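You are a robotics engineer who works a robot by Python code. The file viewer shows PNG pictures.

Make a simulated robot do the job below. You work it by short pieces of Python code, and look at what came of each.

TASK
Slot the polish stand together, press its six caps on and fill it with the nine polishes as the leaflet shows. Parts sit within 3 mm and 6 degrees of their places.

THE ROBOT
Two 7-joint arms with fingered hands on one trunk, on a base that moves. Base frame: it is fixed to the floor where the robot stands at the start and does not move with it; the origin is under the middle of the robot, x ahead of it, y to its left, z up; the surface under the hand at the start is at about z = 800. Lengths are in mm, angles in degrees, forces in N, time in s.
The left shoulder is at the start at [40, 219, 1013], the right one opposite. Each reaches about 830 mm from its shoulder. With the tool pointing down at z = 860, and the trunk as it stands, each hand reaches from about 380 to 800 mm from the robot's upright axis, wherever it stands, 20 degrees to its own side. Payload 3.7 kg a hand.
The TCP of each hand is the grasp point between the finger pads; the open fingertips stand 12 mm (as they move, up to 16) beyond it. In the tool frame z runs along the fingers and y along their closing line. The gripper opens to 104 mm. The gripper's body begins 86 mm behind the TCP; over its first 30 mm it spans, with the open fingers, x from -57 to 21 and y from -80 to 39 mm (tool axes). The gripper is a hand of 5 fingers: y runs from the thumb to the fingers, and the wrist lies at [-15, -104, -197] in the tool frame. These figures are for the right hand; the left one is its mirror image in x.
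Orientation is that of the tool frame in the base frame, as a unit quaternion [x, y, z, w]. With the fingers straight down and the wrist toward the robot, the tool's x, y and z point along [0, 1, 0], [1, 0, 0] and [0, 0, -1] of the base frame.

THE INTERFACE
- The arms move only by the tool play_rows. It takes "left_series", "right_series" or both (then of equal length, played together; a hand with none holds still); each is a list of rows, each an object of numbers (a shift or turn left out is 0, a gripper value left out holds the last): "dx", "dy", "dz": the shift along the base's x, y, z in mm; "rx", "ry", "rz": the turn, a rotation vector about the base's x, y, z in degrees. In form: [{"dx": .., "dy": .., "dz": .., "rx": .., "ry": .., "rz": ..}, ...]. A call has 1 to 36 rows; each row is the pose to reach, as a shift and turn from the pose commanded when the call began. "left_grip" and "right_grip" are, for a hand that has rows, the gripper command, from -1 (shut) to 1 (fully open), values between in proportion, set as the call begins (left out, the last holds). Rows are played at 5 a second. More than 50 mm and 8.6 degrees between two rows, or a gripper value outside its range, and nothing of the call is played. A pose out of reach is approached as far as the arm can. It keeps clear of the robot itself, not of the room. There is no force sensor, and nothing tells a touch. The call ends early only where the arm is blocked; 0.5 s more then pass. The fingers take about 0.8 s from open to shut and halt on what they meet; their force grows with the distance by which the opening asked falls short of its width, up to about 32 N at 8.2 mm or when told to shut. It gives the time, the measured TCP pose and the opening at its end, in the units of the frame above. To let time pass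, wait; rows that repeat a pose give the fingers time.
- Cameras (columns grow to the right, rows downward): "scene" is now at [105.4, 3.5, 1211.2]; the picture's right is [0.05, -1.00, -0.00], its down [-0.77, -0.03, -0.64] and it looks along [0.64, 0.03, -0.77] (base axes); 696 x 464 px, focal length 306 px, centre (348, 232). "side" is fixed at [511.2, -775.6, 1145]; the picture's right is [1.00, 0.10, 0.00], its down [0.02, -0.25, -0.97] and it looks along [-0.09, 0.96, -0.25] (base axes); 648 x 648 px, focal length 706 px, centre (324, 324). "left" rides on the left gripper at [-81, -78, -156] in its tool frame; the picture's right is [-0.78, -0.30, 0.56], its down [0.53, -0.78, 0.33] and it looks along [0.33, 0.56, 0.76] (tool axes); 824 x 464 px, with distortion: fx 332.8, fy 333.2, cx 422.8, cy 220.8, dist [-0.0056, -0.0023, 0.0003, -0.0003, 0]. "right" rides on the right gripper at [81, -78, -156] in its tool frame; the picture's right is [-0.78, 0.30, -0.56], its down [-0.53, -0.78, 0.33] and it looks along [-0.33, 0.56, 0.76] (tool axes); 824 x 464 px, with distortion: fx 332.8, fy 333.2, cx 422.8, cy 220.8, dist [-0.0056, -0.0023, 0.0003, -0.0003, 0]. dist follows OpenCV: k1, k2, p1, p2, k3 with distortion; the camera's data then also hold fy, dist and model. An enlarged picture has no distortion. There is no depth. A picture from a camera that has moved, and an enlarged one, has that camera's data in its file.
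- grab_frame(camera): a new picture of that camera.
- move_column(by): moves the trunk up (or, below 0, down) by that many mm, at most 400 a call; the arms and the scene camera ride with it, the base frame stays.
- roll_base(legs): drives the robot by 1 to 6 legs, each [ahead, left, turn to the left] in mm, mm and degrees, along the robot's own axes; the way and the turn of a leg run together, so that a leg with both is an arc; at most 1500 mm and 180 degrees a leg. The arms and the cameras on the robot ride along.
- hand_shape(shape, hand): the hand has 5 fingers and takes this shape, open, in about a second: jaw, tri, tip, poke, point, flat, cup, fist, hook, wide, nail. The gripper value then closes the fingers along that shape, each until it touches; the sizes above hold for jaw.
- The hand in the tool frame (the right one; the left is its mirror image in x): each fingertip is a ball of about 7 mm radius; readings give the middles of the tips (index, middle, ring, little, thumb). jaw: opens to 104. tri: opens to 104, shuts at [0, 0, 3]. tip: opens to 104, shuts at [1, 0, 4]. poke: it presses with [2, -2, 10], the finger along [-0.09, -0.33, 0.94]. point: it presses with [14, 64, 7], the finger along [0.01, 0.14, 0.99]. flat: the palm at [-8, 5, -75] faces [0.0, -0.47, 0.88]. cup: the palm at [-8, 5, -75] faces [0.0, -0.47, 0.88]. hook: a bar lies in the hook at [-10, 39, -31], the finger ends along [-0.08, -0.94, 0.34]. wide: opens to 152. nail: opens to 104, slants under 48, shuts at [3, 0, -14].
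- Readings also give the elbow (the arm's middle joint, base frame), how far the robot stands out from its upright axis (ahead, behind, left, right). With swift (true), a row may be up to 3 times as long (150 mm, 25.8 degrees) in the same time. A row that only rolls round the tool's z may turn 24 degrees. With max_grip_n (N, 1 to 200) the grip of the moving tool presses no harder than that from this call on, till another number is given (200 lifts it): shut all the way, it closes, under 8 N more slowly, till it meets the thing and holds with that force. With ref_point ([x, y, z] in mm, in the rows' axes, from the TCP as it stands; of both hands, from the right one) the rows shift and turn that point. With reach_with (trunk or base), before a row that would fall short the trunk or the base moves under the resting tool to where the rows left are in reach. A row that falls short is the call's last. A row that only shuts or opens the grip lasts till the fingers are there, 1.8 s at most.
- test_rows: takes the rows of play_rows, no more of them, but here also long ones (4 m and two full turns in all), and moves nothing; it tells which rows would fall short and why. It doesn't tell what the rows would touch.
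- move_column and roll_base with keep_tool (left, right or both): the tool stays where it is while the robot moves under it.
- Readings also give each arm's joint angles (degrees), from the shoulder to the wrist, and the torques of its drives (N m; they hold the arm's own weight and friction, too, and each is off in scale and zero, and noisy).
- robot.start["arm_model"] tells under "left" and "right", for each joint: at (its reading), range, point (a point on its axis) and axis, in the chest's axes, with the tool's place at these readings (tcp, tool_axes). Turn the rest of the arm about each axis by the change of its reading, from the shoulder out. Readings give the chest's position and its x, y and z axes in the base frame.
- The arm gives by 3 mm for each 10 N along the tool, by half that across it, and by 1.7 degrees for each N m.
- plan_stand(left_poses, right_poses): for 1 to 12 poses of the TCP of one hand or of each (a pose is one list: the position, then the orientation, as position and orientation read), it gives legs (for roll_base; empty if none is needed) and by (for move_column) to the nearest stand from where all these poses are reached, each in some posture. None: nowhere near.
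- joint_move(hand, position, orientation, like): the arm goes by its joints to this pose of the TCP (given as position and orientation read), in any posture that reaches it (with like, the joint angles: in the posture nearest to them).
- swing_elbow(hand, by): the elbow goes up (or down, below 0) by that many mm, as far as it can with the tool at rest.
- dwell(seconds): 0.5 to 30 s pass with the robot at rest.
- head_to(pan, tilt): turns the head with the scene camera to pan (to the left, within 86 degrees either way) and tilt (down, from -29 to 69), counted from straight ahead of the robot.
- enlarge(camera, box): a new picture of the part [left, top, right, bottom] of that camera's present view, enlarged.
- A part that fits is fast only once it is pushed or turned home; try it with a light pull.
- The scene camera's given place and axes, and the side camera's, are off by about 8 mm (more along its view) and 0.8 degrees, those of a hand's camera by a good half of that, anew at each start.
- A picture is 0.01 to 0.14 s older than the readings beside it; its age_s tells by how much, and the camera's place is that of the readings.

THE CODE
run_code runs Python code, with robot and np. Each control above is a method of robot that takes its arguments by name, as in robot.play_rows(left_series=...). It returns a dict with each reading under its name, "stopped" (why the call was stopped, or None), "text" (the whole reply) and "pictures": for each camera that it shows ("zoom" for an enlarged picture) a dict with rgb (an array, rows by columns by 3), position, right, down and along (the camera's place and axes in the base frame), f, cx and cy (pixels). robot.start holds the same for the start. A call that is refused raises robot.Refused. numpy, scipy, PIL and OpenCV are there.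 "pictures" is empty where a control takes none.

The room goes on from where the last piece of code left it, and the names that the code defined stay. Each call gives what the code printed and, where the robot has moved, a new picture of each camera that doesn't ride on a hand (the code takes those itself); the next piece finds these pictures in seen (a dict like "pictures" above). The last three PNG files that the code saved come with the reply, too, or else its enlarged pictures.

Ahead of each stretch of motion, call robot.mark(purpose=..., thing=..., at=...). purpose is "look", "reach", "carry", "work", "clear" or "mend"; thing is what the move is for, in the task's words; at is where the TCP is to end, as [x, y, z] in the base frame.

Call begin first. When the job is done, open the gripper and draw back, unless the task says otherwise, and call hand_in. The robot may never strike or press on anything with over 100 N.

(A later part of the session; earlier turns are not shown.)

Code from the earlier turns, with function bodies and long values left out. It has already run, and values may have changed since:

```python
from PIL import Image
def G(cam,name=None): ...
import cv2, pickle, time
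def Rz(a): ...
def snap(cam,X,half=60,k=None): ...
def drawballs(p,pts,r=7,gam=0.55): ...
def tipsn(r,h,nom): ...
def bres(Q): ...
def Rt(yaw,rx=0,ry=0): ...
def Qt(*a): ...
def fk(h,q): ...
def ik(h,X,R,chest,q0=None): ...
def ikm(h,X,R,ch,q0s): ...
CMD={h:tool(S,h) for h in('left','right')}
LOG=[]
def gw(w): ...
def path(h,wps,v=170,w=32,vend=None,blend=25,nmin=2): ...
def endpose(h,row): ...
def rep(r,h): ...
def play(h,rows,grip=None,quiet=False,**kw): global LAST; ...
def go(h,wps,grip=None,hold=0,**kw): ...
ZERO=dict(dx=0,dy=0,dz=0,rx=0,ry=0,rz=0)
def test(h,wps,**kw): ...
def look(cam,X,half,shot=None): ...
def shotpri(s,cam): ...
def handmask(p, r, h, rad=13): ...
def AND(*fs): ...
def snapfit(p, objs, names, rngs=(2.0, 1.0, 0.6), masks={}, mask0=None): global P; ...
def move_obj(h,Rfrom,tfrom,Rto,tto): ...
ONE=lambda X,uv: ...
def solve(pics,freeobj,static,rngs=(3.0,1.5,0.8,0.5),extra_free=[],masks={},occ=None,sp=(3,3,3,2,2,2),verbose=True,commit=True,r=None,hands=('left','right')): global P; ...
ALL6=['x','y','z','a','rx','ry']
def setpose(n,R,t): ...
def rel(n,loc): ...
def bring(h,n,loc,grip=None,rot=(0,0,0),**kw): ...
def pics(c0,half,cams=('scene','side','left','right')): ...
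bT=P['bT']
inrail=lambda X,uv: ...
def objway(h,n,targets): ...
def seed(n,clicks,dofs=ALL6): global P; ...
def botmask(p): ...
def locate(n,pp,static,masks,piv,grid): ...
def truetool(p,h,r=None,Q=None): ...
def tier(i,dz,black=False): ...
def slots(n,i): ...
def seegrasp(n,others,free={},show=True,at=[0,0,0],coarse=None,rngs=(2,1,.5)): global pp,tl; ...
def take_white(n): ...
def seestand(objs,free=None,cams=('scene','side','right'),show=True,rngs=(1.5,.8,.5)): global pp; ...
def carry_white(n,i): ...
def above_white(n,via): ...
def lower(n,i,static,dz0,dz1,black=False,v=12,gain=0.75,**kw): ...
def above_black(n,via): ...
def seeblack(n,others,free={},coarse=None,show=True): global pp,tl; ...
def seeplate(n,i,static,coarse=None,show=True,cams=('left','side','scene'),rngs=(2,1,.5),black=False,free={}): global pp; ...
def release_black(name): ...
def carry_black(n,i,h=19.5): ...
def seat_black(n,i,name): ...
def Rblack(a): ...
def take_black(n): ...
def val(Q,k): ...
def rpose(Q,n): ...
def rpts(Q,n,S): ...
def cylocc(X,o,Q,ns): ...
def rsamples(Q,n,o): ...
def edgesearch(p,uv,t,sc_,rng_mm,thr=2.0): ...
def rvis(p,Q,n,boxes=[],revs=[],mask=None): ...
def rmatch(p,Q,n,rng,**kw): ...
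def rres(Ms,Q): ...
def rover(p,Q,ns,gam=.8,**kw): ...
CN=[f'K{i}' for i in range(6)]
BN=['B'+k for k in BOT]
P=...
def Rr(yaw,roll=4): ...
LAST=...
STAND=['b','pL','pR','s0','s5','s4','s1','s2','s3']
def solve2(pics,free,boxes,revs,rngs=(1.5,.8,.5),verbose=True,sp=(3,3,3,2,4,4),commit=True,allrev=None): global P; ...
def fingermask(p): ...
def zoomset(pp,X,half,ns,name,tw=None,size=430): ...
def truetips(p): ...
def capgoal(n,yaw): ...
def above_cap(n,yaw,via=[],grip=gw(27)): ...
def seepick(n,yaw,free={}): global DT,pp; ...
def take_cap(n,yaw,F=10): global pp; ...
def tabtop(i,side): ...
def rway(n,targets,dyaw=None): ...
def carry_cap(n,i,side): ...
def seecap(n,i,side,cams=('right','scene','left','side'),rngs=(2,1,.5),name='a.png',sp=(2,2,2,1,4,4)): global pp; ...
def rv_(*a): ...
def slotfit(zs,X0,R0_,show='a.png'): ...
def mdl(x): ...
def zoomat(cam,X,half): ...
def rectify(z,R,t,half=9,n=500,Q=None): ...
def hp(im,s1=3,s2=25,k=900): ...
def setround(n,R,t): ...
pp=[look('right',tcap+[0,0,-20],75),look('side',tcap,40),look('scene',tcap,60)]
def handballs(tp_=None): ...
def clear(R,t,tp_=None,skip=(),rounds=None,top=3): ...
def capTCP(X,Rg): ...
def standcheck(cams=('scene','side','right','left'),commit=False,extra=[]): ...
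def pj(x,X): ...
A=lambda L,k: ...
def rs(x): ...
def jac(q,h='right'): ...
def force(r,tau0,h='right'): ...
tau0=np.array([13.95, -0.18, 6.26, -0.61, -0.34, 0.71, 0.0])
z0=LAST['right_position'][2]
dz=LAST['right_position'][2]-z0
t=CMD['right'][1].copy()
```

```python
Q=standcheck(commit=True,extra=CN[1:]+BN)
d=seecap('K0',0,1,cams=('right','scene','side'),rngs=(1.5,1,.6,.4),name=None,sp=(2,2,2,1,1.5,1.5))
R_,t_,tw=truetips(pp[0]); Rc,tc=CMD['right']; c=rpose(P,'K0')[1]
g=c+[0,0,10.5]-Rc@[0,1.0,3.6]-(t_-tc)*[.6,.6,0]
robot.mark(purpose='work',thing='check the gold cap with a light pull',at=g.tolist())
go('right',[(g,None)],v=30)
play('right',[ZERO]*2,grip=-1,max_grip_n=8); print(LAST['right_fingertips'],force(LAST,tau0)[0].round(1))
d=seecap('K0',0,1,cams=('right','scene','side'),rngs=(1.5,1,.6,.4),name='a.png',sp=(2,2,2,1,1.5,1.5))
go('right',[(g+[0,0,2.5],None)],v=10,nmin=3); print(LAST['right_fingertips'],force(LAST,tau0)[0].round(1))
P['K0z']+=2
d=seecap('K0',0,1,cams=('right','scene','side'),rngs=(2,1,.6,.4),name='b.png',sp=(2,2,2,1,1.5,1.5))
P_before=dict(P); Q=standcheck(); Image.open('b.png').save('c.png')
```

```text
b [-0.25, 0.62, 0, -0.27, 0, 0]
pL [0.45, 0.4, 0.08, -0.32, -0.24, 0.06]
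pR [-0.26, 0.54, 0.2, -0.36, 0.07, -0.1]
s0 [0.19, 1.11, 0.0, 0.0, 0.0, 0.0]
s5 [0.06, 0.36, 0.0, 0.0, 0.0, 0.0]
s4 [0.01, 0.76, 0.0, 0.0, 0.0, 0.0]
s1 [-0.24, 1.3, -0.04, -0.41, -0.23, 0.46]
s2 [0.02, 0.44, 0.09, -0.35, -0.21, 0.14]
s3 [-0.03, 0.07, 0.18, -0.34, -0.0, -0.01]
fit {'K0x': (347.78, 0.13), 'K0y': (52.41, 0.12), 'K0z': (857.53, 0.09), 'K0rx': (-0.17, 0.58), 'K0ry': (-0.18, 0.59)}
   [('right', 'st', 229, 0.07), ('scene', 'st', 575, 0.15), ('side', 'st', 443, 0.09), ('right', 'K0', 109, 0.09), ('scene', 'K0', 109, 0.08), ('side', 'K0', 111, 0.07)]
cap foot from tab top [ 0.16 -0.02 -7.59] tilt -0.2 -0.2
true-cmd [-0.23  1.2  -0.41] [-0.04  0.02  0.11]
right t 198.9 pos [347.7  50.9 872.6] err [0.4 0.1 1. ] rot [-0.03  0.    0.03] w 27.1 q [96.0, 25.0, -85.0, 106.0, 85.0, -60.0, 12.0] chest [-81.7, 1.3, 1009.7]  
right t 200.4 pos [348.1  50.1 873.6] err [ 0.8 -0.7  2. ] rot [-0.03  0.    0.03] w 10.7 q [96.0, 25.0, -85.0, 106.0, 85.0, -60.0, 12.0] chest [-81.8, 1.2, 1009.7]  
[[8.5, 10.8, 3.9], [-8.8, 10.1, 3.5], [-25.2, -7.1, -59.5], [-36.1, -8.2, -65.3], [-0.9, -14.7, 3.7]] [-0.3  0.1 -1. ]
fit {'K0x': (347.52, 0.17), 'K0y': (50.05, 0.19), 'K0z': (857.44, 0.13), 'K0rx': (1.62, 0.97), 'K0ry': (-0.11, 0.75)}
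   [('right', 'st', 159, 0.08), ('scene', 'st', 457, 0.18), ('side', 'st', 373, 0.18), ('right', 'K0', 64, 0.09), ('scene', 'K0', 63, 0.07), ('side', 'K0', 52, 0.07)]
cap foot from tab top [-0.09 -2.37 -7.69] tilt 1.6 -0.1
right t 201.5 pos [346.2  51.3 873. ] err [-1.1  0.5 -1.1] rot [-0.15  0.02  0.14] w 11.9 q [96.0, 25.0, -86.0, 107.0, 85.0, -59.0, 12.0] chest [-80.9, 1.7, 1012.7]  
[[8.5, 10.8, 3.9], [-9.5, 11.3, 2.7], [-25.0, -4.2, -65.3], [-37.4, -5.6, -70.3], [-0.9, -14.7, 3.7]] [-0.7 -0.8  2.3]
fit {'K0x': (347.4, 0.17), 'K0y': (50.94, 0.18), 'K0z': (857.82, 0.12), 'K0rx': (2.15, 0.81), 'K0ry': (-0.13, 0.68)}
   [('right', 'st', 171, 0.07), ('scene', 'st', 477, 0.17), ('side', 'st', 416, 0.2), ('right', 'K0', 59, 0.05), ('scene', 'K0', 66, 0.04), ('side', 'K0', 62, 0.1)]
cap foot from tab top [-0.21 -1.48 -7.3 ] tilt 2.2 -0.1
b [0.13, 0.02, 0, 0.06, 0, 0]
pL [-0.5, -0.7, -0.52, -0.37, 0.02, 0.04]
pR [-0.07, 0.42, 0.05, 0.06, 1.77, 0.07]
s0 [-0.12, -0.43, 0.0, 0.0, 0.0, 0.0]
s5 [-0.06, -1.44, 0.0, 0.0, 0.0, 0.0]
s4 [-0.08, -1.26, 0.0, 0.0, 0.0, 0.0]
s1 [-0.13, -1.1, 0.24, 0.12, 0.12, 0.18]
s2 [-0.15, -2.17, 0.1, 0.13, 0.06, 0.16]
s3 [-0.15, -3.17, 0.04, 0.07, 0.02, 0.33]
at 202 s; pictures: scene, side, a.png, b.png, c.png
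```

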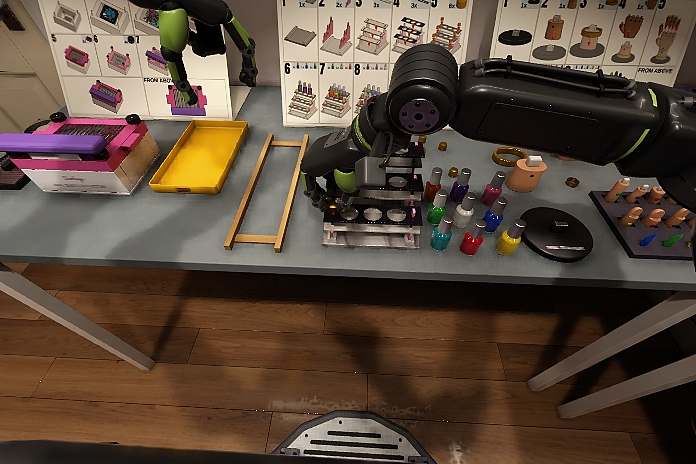

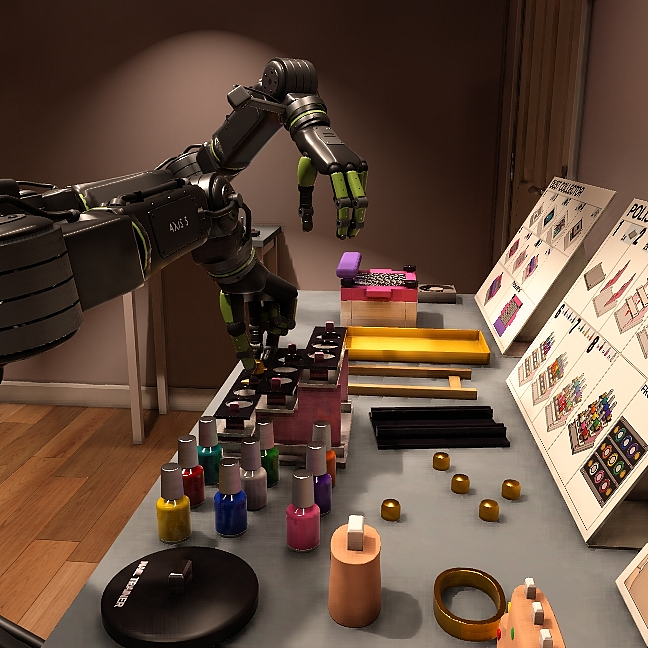

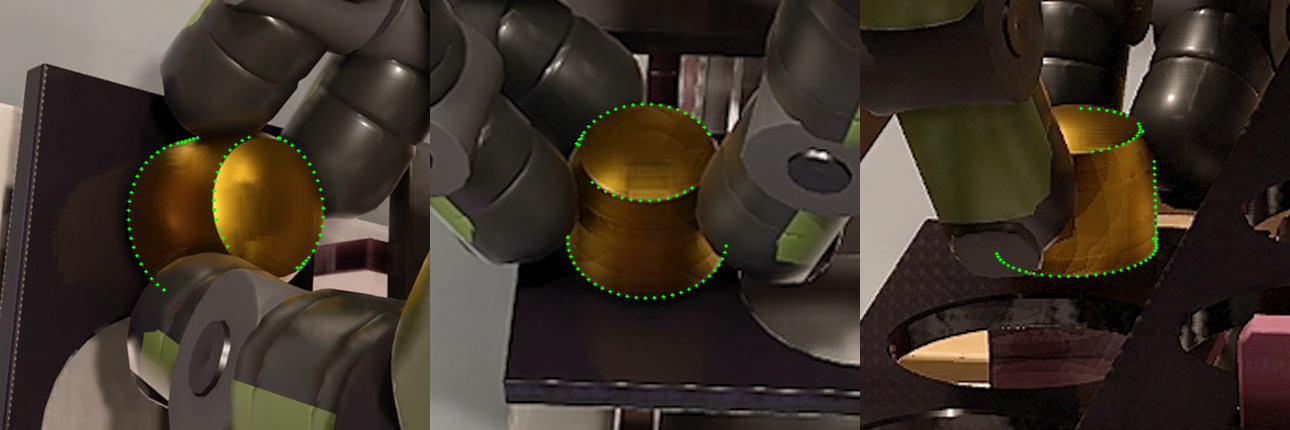

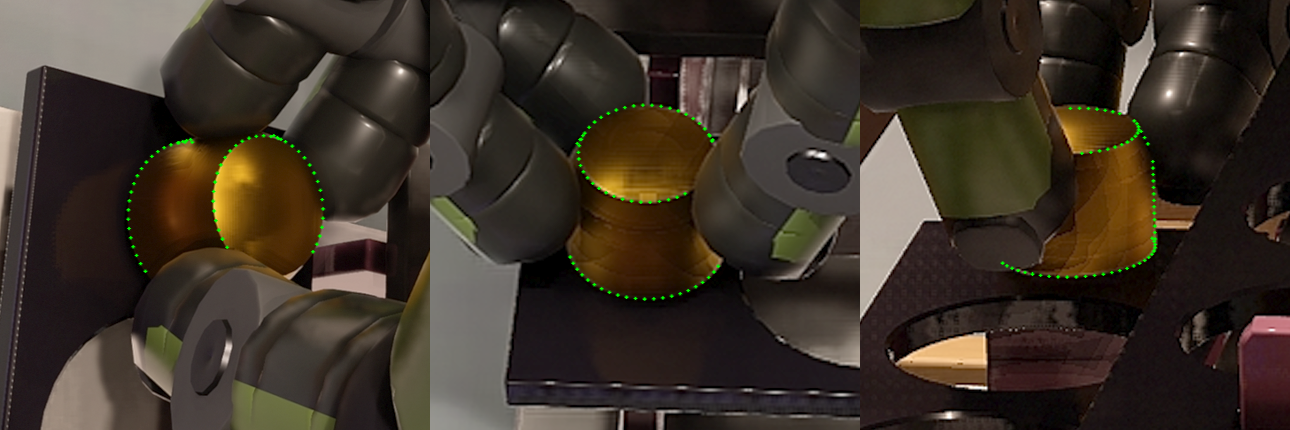

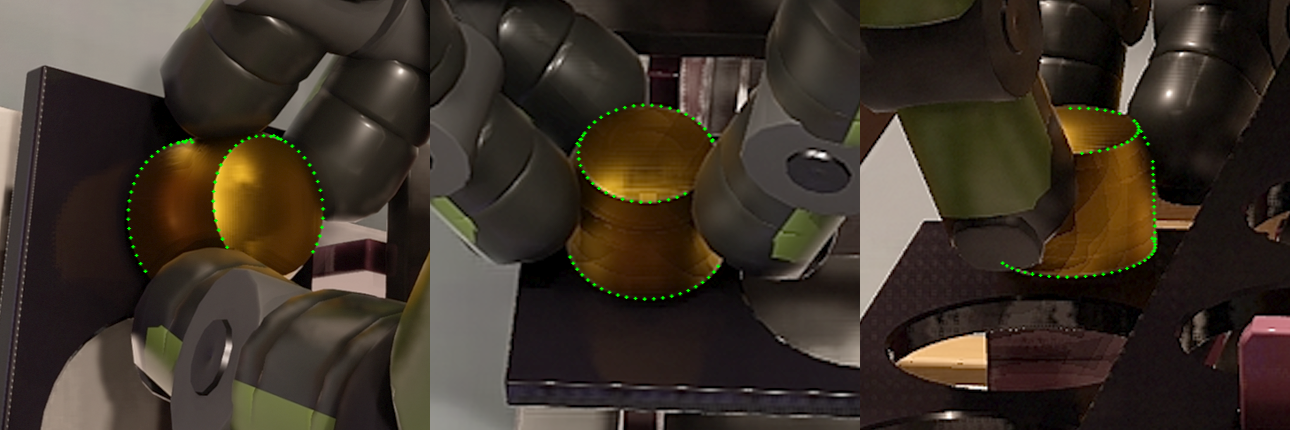

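```python
t=CMD['right'][1].copy()
go('right',[(t+[0,1.3,3],None)],v=10,nmin=3); print(LAST['right_fingertips'],force(LAST,tau0)[0].round(1))
P['K0z']+=1.5; P['K0y']+=1; P['K0rx']=0.5
d=seecap('K0',0,1,cams=('right','scene','side'),rngs=(2,1,.6,.4),name='b.png',sp=(2,2,2,1,1.5,1.5))
Q=standcheck(); Image.open('b.png').save('c.png')
```

```text
right t 202.7 pos [346.9  52.7 875.6] err [-0.4  0.6 -1.5] rot [-0.03  0.    0.03] w 10.7 q [96.0, 25.0, -86.0, 106.0, 85.0, -59.0, 12.0] chest [-80.8, 1.8, 1012.7]  
[[9.2, 9.7, 4.1], [-7.4, 9.3, 3.8], [-24.8, -4.1, -65.2], [-37.4, -5.6, -70.3], [-0.1, -14.1, 1.5]] [-1.1  0.3  1.4]
fit {'K0x': (346.4, 0.2), 'K0y': (51.92, 0.18), 'K0z': (860.11, 0.15), 'K0rx': (0.65, 0.91), 'K0ry': (0.19, 0.76)}
   [('right', 'st', 184, 0.11), ('scene', 'st', 474, 0.22), ('side', 'st', 339, 0.25), ('right', 'K0', 55, 0.03), ('scene', 'K0', 55, 0.04), ('side', 'K0', 52, 0.16)]
cap foot from tab top [-1.21 -0.5  -5.02] tilt 0.7 0.2
b [0.14, -0.04, 0, 0.01, 0, 0]
pL [-0.71, 0.01, 2.54, -0.23, 0.9, 0.13]
pR [-0.06, 0.32, -0.05, -0.05, 0.52, 0.04]
s0 [-0.14, 0.06, 0.0, 0.0, 0.0, 0.0]
s5 [0.16, -0.29, 0.0, 0.0, 0.0, 0.0]
s4 [-0.3, -1.02, 0.0, 0.0, 0.0, 0.0]
s1 [-0.32, -0.31, 1.38, 0.21, 1.31, 0.15]
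s2 [-0.3, -0.8, 1.23, 0.23, 1.2, 0.24]
s3 [-0.28, -1.35, 1.16, 0.19, 1.14, 0.26]
at 203 s; pictures: scene, side, b.png, c.png
```

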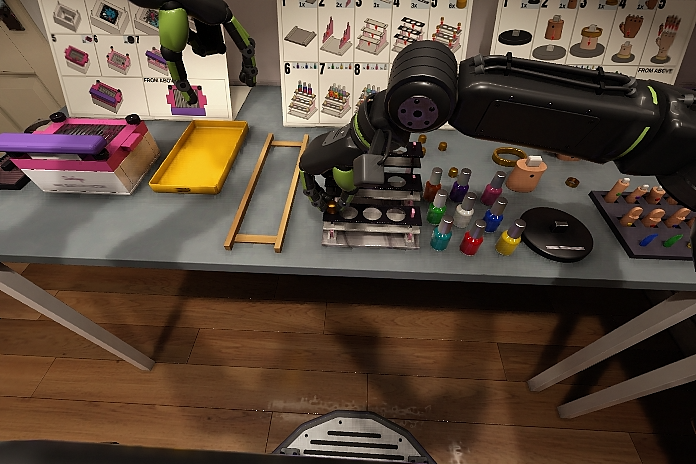

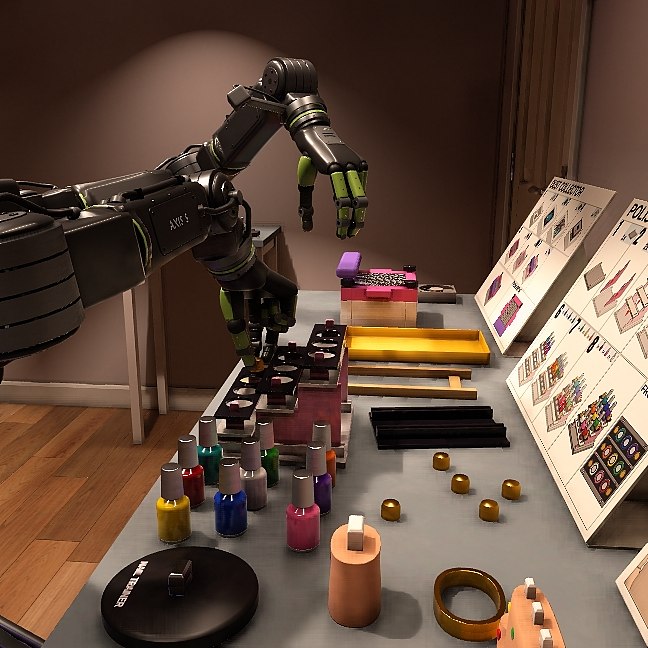

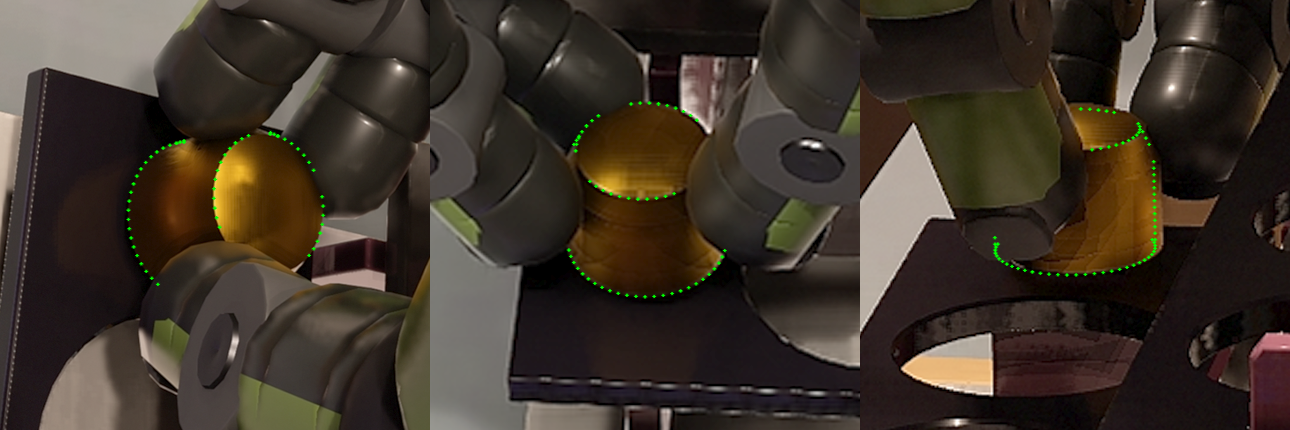

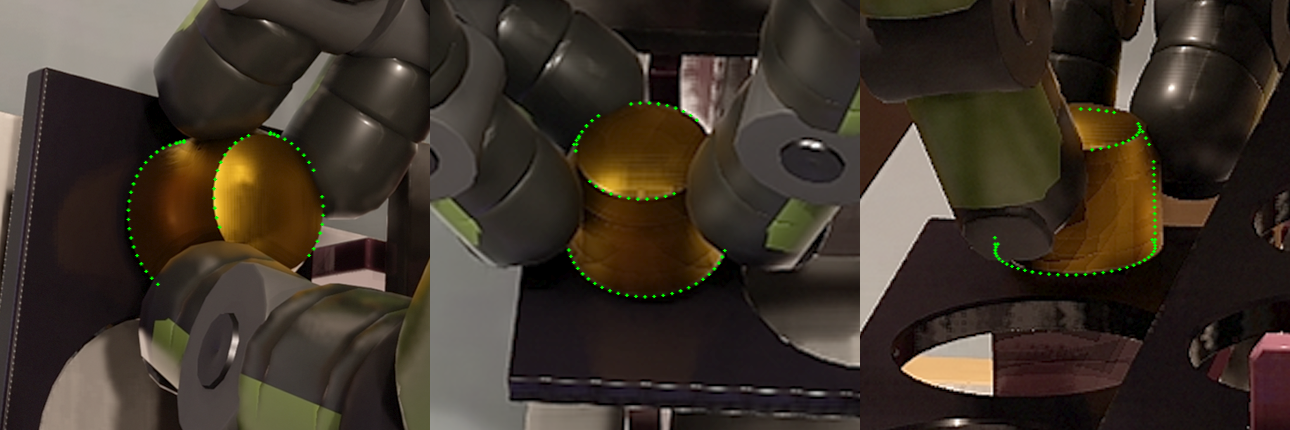

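```python
t=CMD['right'][1].copy()
robot.mark(purpose='clear',thing='gold cap',at=(t+[0,0,30]).tolist())
go('right',[(t+[0.7,0.3,-5.5],None)],v=15,nmin=3); print(force(LAST,tau0)[0].round(1))
play('right',[ZERO,ZERO,dict(ZERO,dz=4),dict(ZERO,dz=16),dict(ZERO,dz=34,dx=-2)],grip=gw(27),max_grip_n=10)
P.update(K0x=347.7,K0y=52.4,K0z=857.5,K0rx=0,K0ry=0)
Q=standcheck(commit=True,extra=CN[1:]+BN)
d=seecap('K0',0,1,cams=('right','scene','side'),rngs=(1.5,1,.6,.4),name='a.png',sp=(2,2,2,1,1.5,1.5))
rel('pL',[0,64,bT]); rel('pR',[0,-64,bT])
```

```text
right t 204.0 pos [347.5  54.4 872.5] err [-0.5  2.   0.9] rot [-0.03  0.    0.03] w 11.0 q [96.0, 25.0, -86.0, 106.0, 85.0, -59.0, 12.0] chest [-82.2, 1.2, 1011.5]  
[-0.5 -0.7 -1.3]
right t 206.1 pos [345.   53.4 904.8] err [-1.   1.  -0.8] rot [-0.03  0.    0.03] w 30.4 q [98.0, 24.0, -83.0, 105.0, 89.0, -62.0, 11.0] chest [-81.7, 1.3, 1011.4]  
b [0.18, -0.02, 0, -0.02, 0, 0]
pL [-0.29, 0.26, -0.05, -0.12, 0.25, -0.08]
pR [-0.05, 0.4, 0.01, -0.01, -0.28, 0.05]
s0 [-0.06, 0.33, 0.0, 0.0, 0.0, 0.0]
s5 [-0.02, 0.31, 0.0, 0.0, 0.0, 0.0]
s4 [-0.04, 0.04, 0.0, 0.0, 0.0, 0.0]
s1 [-0.06, 0.34, 0.05, 0.11, -0.01, 0.24]
s2 [-0.12, 0.22, 0.02, 0.14, -0.01, 0.04]
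s3 [-0.21, 0.12, -0.02, 0.16, -0.03, 0.14]
fit {'K0x': (347.43, 0.13), 'K0y': (52.52, 0.11), 'K0z': (857.59, 0.09), 'K0rx': (0.27, 0.54), 'K0ry': (-0.09, 0.58)}
   [('right', 'st', 259, 0.07), ('scene', 'st', 664, 0.15), ('side', 'st', 445, 0.09), ('right', 'K0', 108, 0.06), ('scene', 'K0', 110, 0.06), ('side', 'K0', 110, 0.07)]
cap foot from tab top [ 0.19 -0.01 -7.42] tilt 0.3 -0.1
pL off (base axes) [ 0.61 -0.27 -0.25] rot [-0.09 -0.09 -0.3 ]
pR off (base axes) [ 0.67  0.22 -0.16] rot [-0.11 -0.03 -0.07]
at 206 s; pictures: scene, side, a.png
```

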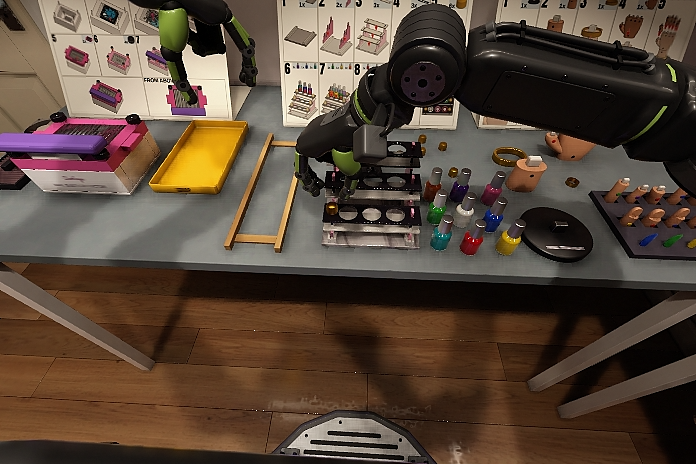

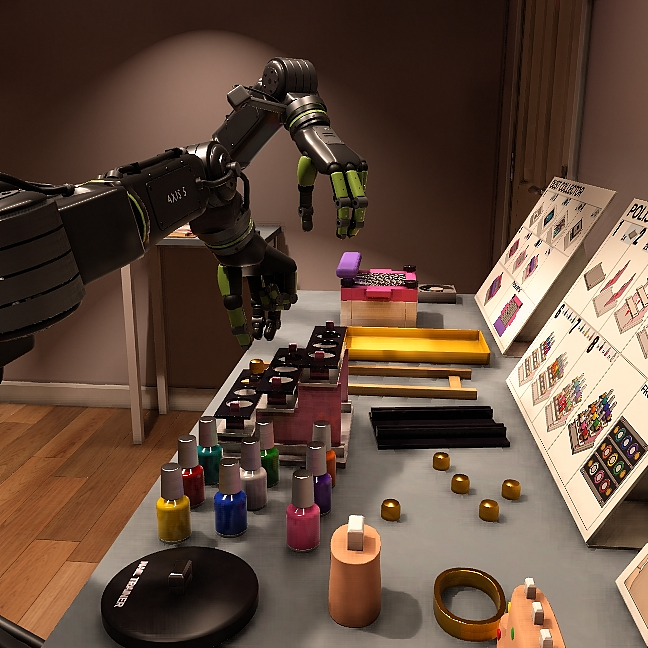

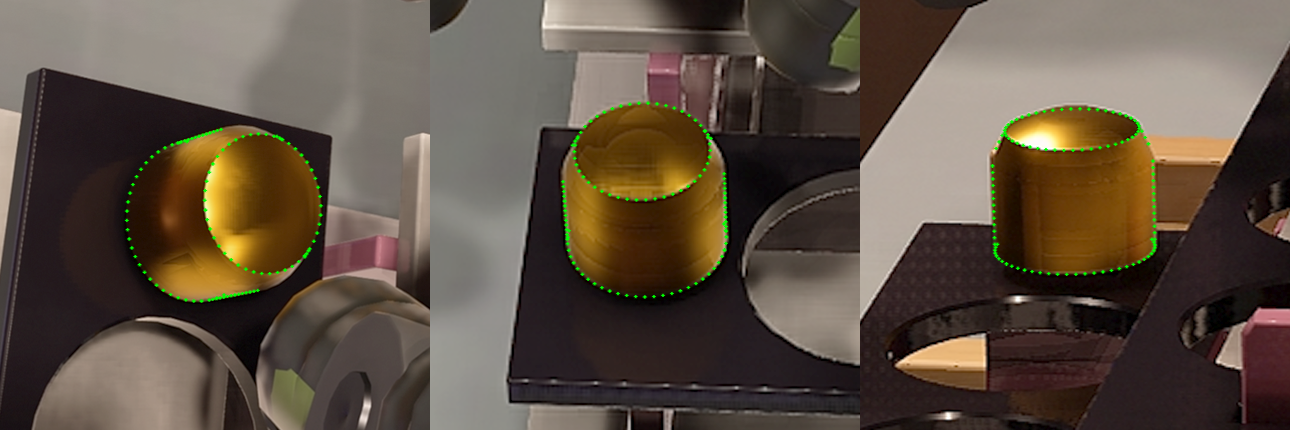

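```python
tp_cap=[[8.7,10.8,3.5],[-8.8,11,3.3],[-25,-4.7,-66],[-37,-6,-71],[-0.5,-13,3]]
tp_open=[[8.5,18,3.8],[-9,18,3.5],[-25,-7,-55],[-37,-8,-62],[0,-19,3.3]]
qa=[np.array([96,25,-85,106,85,-60,12.]),np.array([80,50,-60,80,70,-50,40.])]; ch=[-82,1,1011]
HPn=np.array([0,1.0,3.6])
def grasp_at(foot,yaw,roll=4,h=10.2):
    R=Rr(yaw,roll); return np.array(foot)+[0,0,h]-R@HPn,R
for i,side in((0,-1),(1,1),(1,-1),(2,1),(2,-1)):
    o=[]
    for yaw in range(-30,151,10):
        g,R=grasp_at(tabtop(i,side)-[0,0,9],yaw)
        c=[x for x in clear(R,g,tp_cap,rounds=['K0']+BN,top=9) if x[2] not in(0,12,24,1,13,25)]
        o.append(f"{yaw}:{c[0][0]:.0f}/{ikm('right',g,R,ch,qa)[0]:.0f}")
    print(i,side,' '.join(o))
for n in CN[1:]:
    o=[]
    for yaw in range(-30,151,10):
        g,R=grasp_at([P[n+'x'],P[n+'y'],800],yaw)
        c=clear(R,g,tp_open,skip=[n])
        o.append(f"{yaw}:{c[0][0]:.0f}/{ikm('right',g,R,ch,qa)[0]:.0f}")
    print(n,' '.join(o))
```

```text
0 -1 -30:-6/25 -20:-6/25 -10:-5/23 0:-4/20 10:-4/19 20:-4/19 30:-4/19 40:-3/21 50:-2/23 60:0/26 70:3/29 80:6/33 90:9/38 100:12/40 110:10/36 120:6/31 130:2/27 140:-1/22 150:-4/18
1 1 -30:-5/19 -20:-5/22 -10:-4/26 0:-3/30 10:-3/34 20:-3/37 30:-3/40 40:-2/42 50:-1/44 60:1/44 70:4/44 80:7/43 90:10/42 100:13/40 110:9/35 120:6/30 130:2/24 140:-0/18 150:-3/12
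1 -1 -30:-5/24 -20:-5/27 -10:-4/29 0:-3/31 10:-3/30 20:-4/30 30:-3/30 40:-2/32 50:-1/34 60:1/38 70:3/42 80:6/43 90:9/40 100:13/35 110:10/31 120:6/26 130:3/21 140:-1/16 150:-3/11
2 1 -30:81/17 -20:80/21 -10:81/25 0:83/29 10:82/32 20:82/35 30:85/37 40:89/39 50:94/40 60:96/40 70:92/40 80:88/38 90:86/36 100:85/34 110:85/29 120:86/23 130:89/15 140:93/4 150:98/-101
Traceback (most recent call last):
  File "code109", line 12, in <module>
    o.append(f"{yaw}:{c[0][0]:.0f}/{ikm('right',g,R,ch,qa)[0]:.0f}")
                      ~^^^
IndexError: list index out of range
at 206 s; pictures: none, as the robot has not moved
```

```python
for i,side in((2,1),(2,-1)):
    o=[]
    for yaw in range(-30,151,10):
        g,R=grasp_at(tabtop(i,side)-[0,0,9],yaw); o.append(f"{yaw}:{ikm('right',g,R,ch,qa)[0]:.0f}")
    print(i,side,' '.join(o))
for n in CN[1:]:
  for roll in(4,12):
    o=[]
    for yaw in range(-30,131,10):
        g,R=grasp_at([P[n+'x'],P[n+'y'],800],yaw,roll)
        c=clear(R,g,tp_open,skip=[n])
        o.append(f"{yaw}:{c[0][0]:.0f}/{max(-9,ikm('right',g,R,ch,qa)[0]):.0f}")
    print(n,roll,' '.join(o))
```

```text
2 1 -30:17 -20:21 -10:25 0:29 10:32 20:35 30:37 40:39 50:40 60:40 70:40 80:38 90:36 100:34 110:29 120:23 130:15 140:4 150:-101
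2 -1 -30:24 -20:27 -10:30 0:33 10:36 20:39 30:42 40:44 50:45 60:45 70:43 80:39 90:35 100:30 110:25 120:19 130:13 140:7 150:0
K1 4 -30:16/29 -20:18/33 -10:21/37 0:24/40 10:27/42 20:31/43 30:34/44 40:31/44 50:27/43 60:23/41 70:20/38 80:16/29 90:13/-9 100:12/-9 110:11/-9 120:12/-9 130:13/-9
K1 12 -30:17/22 -20:19/27 -10:22/32 0:24/35 10:28/39 20:31/41 30:34/43 40:31/44 50:28/45 60:24/44 70:20/42 80:17/40 90:14/36 100:12/19 110:11/-9 120:11/-9 130:12/-9
K2 4 -30:10/32 -20:10/36 -10:12/40 0:12/44 10:10/46 20:11/47 30:12/47 40:14/47 50:17/45 60:16/42 70:13/32 80:12/-7 90:12/-9 100:13/-9 110:13/-9 120:13/-9 130:13/-9
K2 12 -30:8/28 -20:9/32 -10:12/36 0:12/40 10:11/43 20:12/46 30:13/47 40:15/48 50:16/48 60:13/46 70:11/44 80:10/39 90:11/24 100:12/-9 110:13/-9 120:12/-9 130:13/-9
K3 4 -30:12/22 -20:10/28 -10:8/32 0:8/35 10:10/37 20:12/37 30:15/36 40:12/28 50:10/-1 60:10/-9 70:10/-9 80:12/-9 90:15/-9 100:19/-9 110:18/-9 120:14/-9 130:12/-9
K3 12 -30:13/-9 -20:10/17 -10:8/26 0:8/31 10:9/34 20:11/37 30:14/38 40:13/38 50:11/35 60:10/24 70:10/-9 80:11/-9 90:13/-9 100:17/-9 110:16/-9 120:12/-9 130:10/-9
K4 4 -30:20/35 -20:23/39 -10:21/43 0:18/46 10:15/48 20:12/48 30:11/48 40:11/46 50:12/38 60:14/25 70:12/-9 80:12/-9 90:13/-9 100:14/-9 110:16/-9 120:16/-9 130:15/-9
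K4 12 -30:17/30 -20:21/35 -10:19/39 0:16/43 10:12/46 20:10/48 30:9/49 40:10/49 50:11/48 60:14/44 70:13/34 80:12/14 90:12/-9 100:13/-9 110:15/-9 120:16/-9 130:16/-9
K5 4 -30:18/29 -20:12/33 -10:7/37 0:3/41 10:2/45 20:3/49 30:7/51 40:12/52 50:19/50 60:26/47 70:29/43 80:33/38 90:39/32 100:35/25 110:30/17 120:26/-9 130:22/-9
K5 12 -30:21/26 -20:18/29 -10:11/33 0:5/37 10:1/41 20:-1/45 30:1/49 40:5/52 50:11/53 60:17/52 70:23/49 80:26/44 90:30/39 100:31/33 110:25/26 120:21/18 130:17/7
at 206 s; pictures: none, as the robot has not moved
```

```python
def pathclear(wps,tp_=None,skip=(),**kw):
    rows=path('right',wps,**kw); R0_,t0=CMD['right']; best=(999,)
    for k,r_ in enumerate(rows):
        R=rv_(r_['rx'],r_['ry'],r_['rz'])@R0_; t=t0+[r_['dx'],r_['dy'],r_['dz']]
        c=clear(R,t,tp_,skip=skip,top=1)[0]
        if c[0]<best[0]: best=(*c,k,len(rows),t.round())
    return best
def capgoal(n,yaw,roll=8,h=9.8): return grasp_at([P[n+'x'],P[n+'y'],800],yaw,roll,h)
def above_cap(n,yaw,via=[],grip=gw(27)):
    g,R=capgoal(n,yaw); wp=via+[(g+[0,0,80],R),(g+[0,0,12],R)]
    print('clear',pathclear(wp,tp_open,skip=[n],v=180,w=36,blend=30))
    robot.mark(purpose='reach',thing='gold cap',at=g.tolist())
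    return go('right',wp,grip=grip,v=180,w=36,blend=30)
t=CMD['right'][1].copy(); R9=Rr(90,8)
above_cap('K5',90,via=[(t+[0,-5,55],None),([470,-120,965],R9)])
seepick('K5',90,free={'K5':['x','y']})
```

```text
clear (21.6, 's2', 12, 0, 15, array([346.,  52., 914.]))
right t 209.6 pos [ 516.6 -182.4  824.9] err [-0.6  0.7 -0.5] rot [ 0.02  0.09 -0.23] w 30.4 q [84.0, 35.0, -73.0, 60.0, 110.0, -77.0, -70.0] chest [-80.3, 1.0, 1009.3]  
fit {'K5x': (517.67, 0.09), 'K5y': (-182.2, 0.14)}
   [('right', 'K5', 109, 0.04), ('right', 'st', 15, 0.07), ('side', 'K5', 58, 0.05), ('side', 'st', 63, 0.05), ('scene', 'K5', 109, 0.08), ('scene', 'st', 153, 0.04)]
true-cmd [0.94 0.95 0.54] [ 0.04  0.01 -0.27]
tips from cap foot [[20.9, 7.4, 21.3], [20.4, -10.1, 23.1], [-21.7, -1.6, 24.7]]
at 210 s; pictures: scene, side, a.png
```

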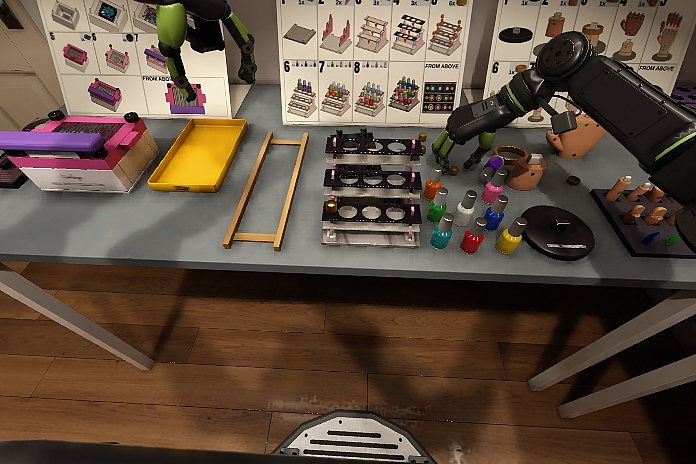

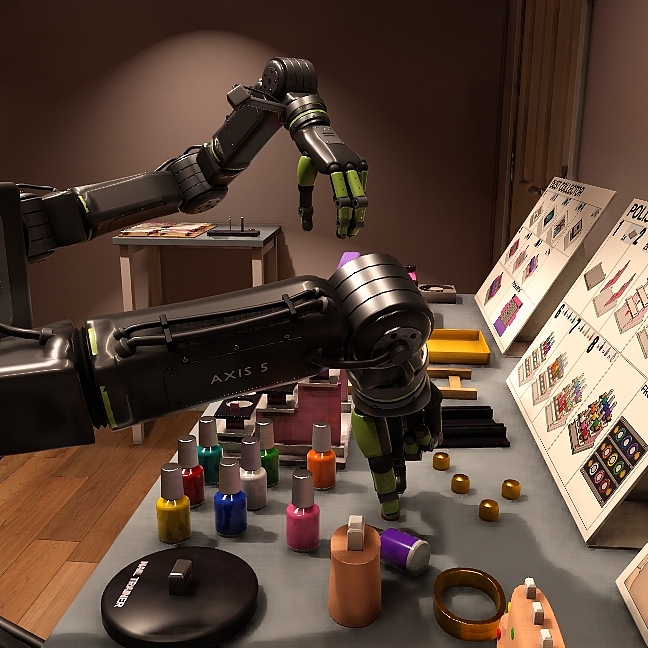

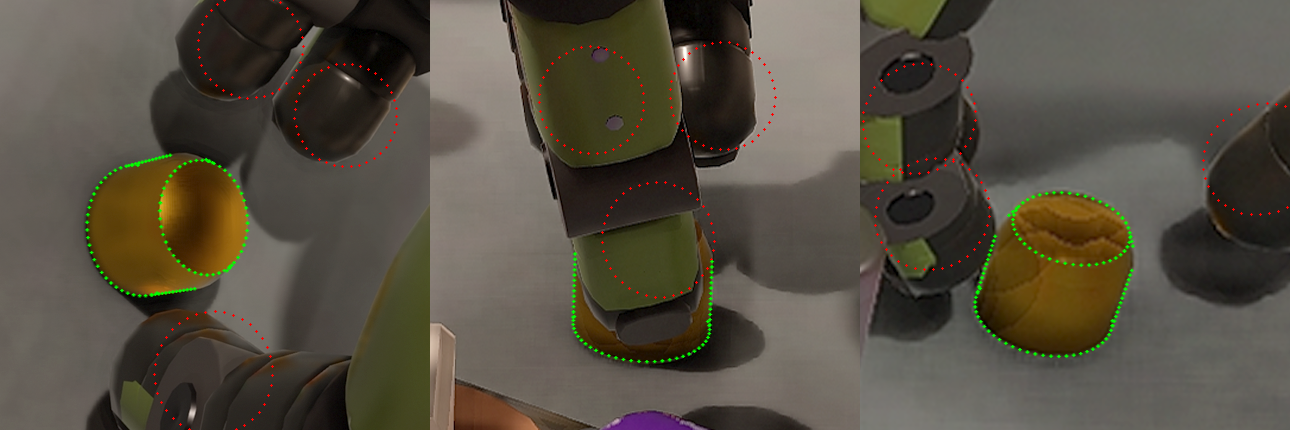

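```python
ims=[]
for cam,box in(('scene',[310,115,430,195]),('scene',[410,130,560,230]),('left',[470,10,700,200])):
    z=robot.enlarge(camera=cam,box=box)['pictures']['zoom']['rgb']; ims.append(cv2.resize((255*(z/255.)**0.7).astype(np.uint8),(800,500)))
z=robot.enlarge(camera='side',box=[280,440,480,640])['pictures']['zoom']['rgb']; ims.append(cv2.resize(z,(800,800))[150:650])
Image.fromarray(np.vstack([np.hstack(ims[:2]),np.hstack(ims[2:])])).save('a.png')
Image.fromarray(G('right')['rgb']).save('b.png')
print(LAST['text'])
print(P['Bpurplex'],P['Bpurpley'],P.get('Bpurplez'))
```

```text
time_s: 209.6
left_position: [420.9, 204.8, 1021.5]
left_orientation: [0.924, 0.382, -0.003, -0.001]
left_width: 67.9
left_shape: tri
left_fingertips: [[-9.3, 40.4, 4.0], [8.6, 40.8, 4.4], [25.0, -7.2, -55.2], [36.5, -8.2, -62.3], [-0.3, -42.1, 3.0]]
left_joint angles: [103.2, 50.3, -68.4, 90.7, 100.4, -84.4, 0.0]
left_joint torques: [17.9, -1.48, 6.85, -1.09, -0.08, 1.07, 0.03]
left_elbow: [164.6, 452.4, 1067.2]
right_position: [516.6, -182.4, 824.9]
right_orientation: [0.002, 0.998, 0.0, 0.069]
right_width: 30.4
right_shape: tri
right_fingertips: [[8.5, 20.8, 3.5], [-9.0, 20.4, 4.1], [-24.8, -6.8, -56.2], [-35.8, -7.9, -61.9], [-1.0, -21.7, 1.4]]
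right_joint angles: [83.6, 34.7, -73.1, 59.7, 109.9, -77.2, -70.4]
right_joint torques: [16.49, 0.25, 5.18, 1.15, 0.61, 0.46, -0.03]
right_elbow: [225.7, -382.4, 982.7]
right joints allow a turn about the tool's z of: [220.0, -40.0]
trunk travel left (down, up): [-249.0, 223.0]
robot x, y, heading: [-87.1, -2.0, 0.1]
stands out: [650.0, 420.0, 526.0, 454.0]
chest position: [-80.3, 1.0, 1009.3]
chest axes: [[1.0, -0.001, -0.0022], [0.001, 1.0, -0.0003], [0.0022, 0.0003, 1.0]]
head pan, tilt: [2.6, 50.1]
447.35851322457523 -177.87089567145063 801.1
at 210 s; pictures: a.png, b.png
```

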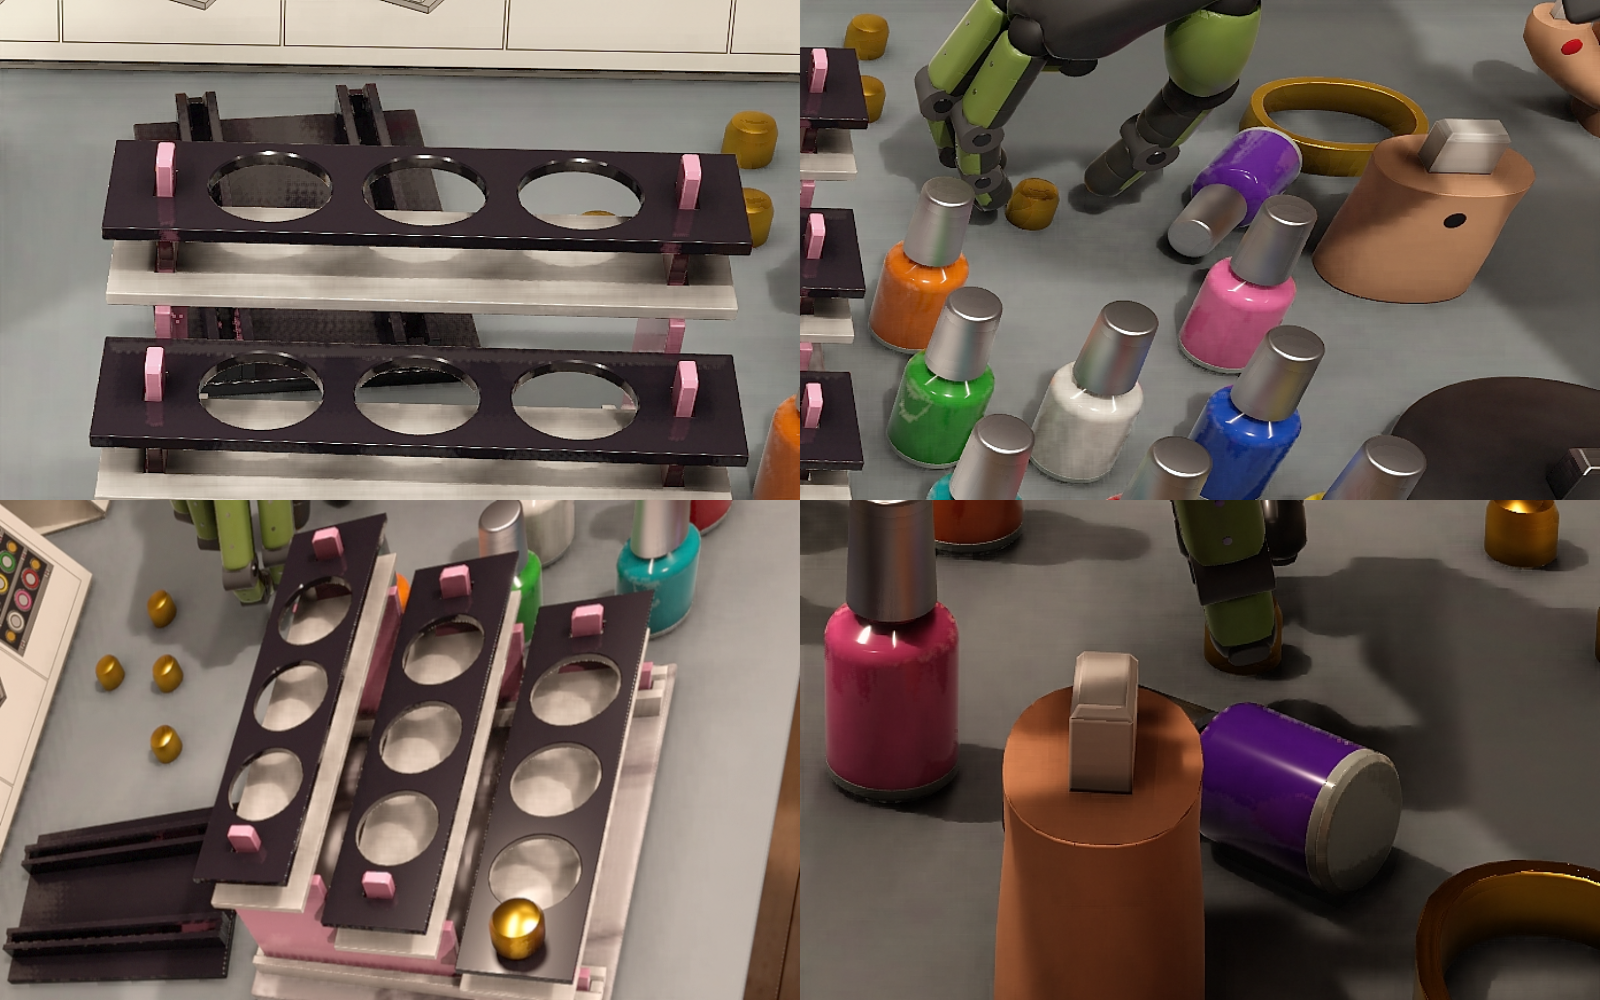

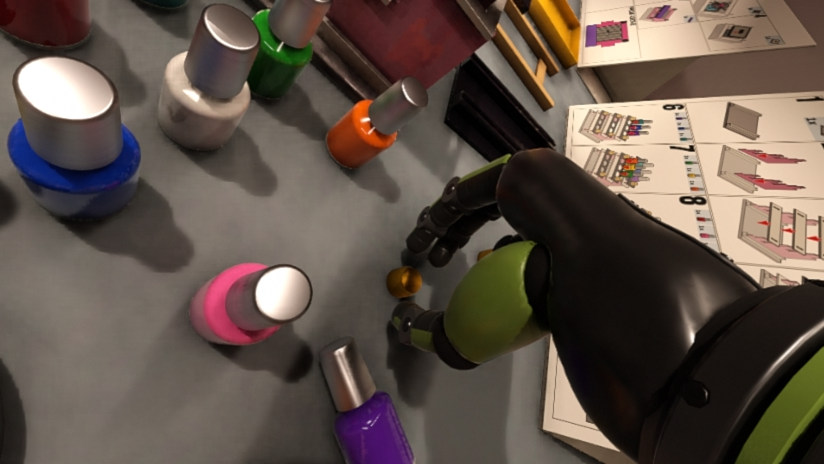

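```python
sav=CMD['right']; CMD['right']=LOG[-2][1]; t=CMD['right'][1].copy(); g,R=capgoal('K5',90)
wp=[(t+[0,-5,55],None),([470,-120,965],R9),(g+[0,0,80],R),(g+[0,0,12],R)]
rows=path('right',wp,v=180,w=36,blend=30); R0_=CMD['right'][0]; CMD['right']=sav
for r_ in rows:
    tt=t+[r_['dx'],r_['dy'],r_['dz']]; RR=rv_(r_['rx'],r_['ry'],r_['rz'])@R0_
    print(tt.round(),[c for c in clear(RR,tt,tp_open,rounds=['Bpurple'],top=12) if c[1]=='Bpurple'])
pp=[look('right',[400,-180,830],150),look('side',[400,-180,830],110),look('scene',[400,-180,830],110)]
oth=[n for n in BN if n!='Bpurple']; old={n:(P[n+'x'],P[n+'y']) for n in oth}
P['Bpurplex'],P['Bpurpley']=520,-275
solve2(pp,{n:['x','y'] for n in oth},STAND,[],rngs=(3,1.5,.8),verbose=False)
print({n:(round(P[n+'x']-old[n][0],1),round(P[n+'y']-old[n][1],1)) for n in oth})
Image.fromarray(np.hstack([cv2.resize(rover(p,P,oth,gam=.7,boxes=STAND,revs=CN+BN),(600,500)) for p in pp])).save('a.png')
```

```text
[346.  52. 914.] [(214.5, 'Bpurple', 42)]
[346.  49. 938.] [(223.3, 'Bpurple', 42)]
[354.  37. 959.] [(220.0, 'Bpurple', 24)]
[373.  11. 962.] [(191.7, 'Bpurple', 24)]
[393. -16. 962.] [(162.7, 'Bpurple', 24)]
[413. -43. 963.] [(136.2, 'Bpurple', 24)]
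[433. -71. 964.] [(113.8, 'Bpurple', 24)]
[454. -98. 964.] [(98.1, 'Bpurple', 24)]
[ 472. -123.  957.] [(84.4, 'Bpurple', 24)]
[ 488. -144.  938.] [(66.3, 'Bpurple', 24)]
[ 503. -164.  915.] [(55.5, 'Bpurple', 24)]
[ 514. -179.  889.] [(46.6, 'Bpurple', 0)]
[ 517. -183.  857.] [(43.3, 'Bpurple', 0)]
[ 517. -183.  833.] [(39.6, 'Bpurple', 6)]
[ 517. -183.  825.] [(39.0, 'Bpurple', 7)]
{'Borange': (-0.1, -0.2), 'Bpink': (-0.2, -0.4), 'Bgreen': (-0.1, -0.1), 'Bwhite': (-0.1, -0.3), 'Bblue': (-0.1, -0.3), 'Bteal': (-0.2, -0.1), 'Bred': (-0.1, -0.1), 'Byellow': (-0.2, -0.3)}
at 210 s; pictures: a.png
```

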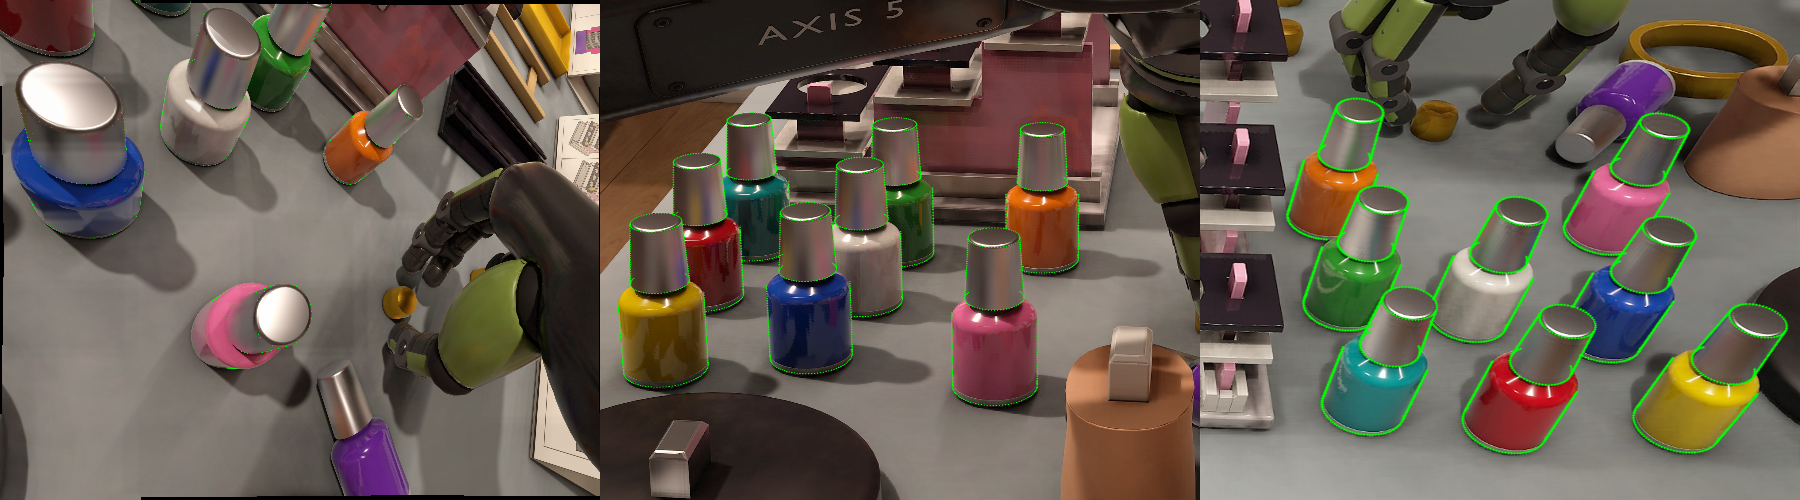

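```python
def take_cap(n,d,F=10):
    global pp
    t=CMD['right'][1]+d; robot.mark(purpose='reach',thing='gold cap',at=t.tolist())
    go('right',[(t,None)],v=35)
    play('right',[ZERO]*3,grip=-1,max_grip_n=F); print(LAST['right_fingertips'])
    c=np.array([P[n+'x'],P[n+'y'],812]); pp=[look('right',c,75),look('side',c,40),look('scene',c,40)]
    solve2(pp,{n:ALL6[:3]+['rx','ry']},[],[k for k in CN+oth if P.get(k+'z',800)<805 and k!=n],rngs=(1.5,.8,.5),sp=(1.5,1.5,.7,1,2,2))
    R_,t_,tw=truetips(pp[0]); print('tips from cap foot',((tw-rpose(P,n)[1])@Rz(np.degrees(np.arctan2(R_[1,1],R_[0,1])))).round(1).tolist())
    zoomset(pp,c+[0,0,-2],28,[n],'b.png',tw)
P['K5z']=800.
take_cap('K5',np.array([0.3,-0.7,-12.8]))
```

```text
right t 210.7 pos [ 517.3 -184.1  813.9] err [-0.2 -0.3  1.3] rot [ 0.11 -0.02  0.01] w 30.4 q [82.0, 34.0, -73.0, 59.0, 110.0, -77.0, -72.0] chest [-80.3, 1.1, 1009.3]  
right t 212.4 pos [ 517.  -184.2  813.7] err [-0.5 -0.4  1.1] rot [0.1  0.09 0.24] w 13.3 q [82.0, 34.0, -73.0, 59.0, 110.0, -77.0, -72.0] chest [-80.5, 1.1, 1009.3]  
[[8.8, 11.1, 3.6], [-9.0, 11.3, 3.5], [-25.0, -6.6, -61.3], [-35.9, -7.7, -66.2], [-0.7, -14.1, 1.7]]
fit {'K5x': (517.08, 0.17), 'K5y': (-184.02, 0.2), 'K5z': (800.16, 0.22), 'K5rx': (0.08, 1.1), 'K5ry': (-0.17, 0.93)}
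   [('right', 'K5', 40, 0.22), ('right', 'st', 73, 0.05), ('side', 'K5', 18, 0.07), ('side', 'st', 48, 0.16), ('scene', 'K5', 59, 0.07), ('scene', 'st', 1003, 0.1)]
true-cmd [-0.82 -0.33  1.09] [0.08 0.09 0.25]
tips from cap foot [[11.0, 8.6, 8.7], [11.2, -9.0, 11.3], [-14.2, -0.5, 11.9]]
at 212 s; pictures: scene, side, b.png
```

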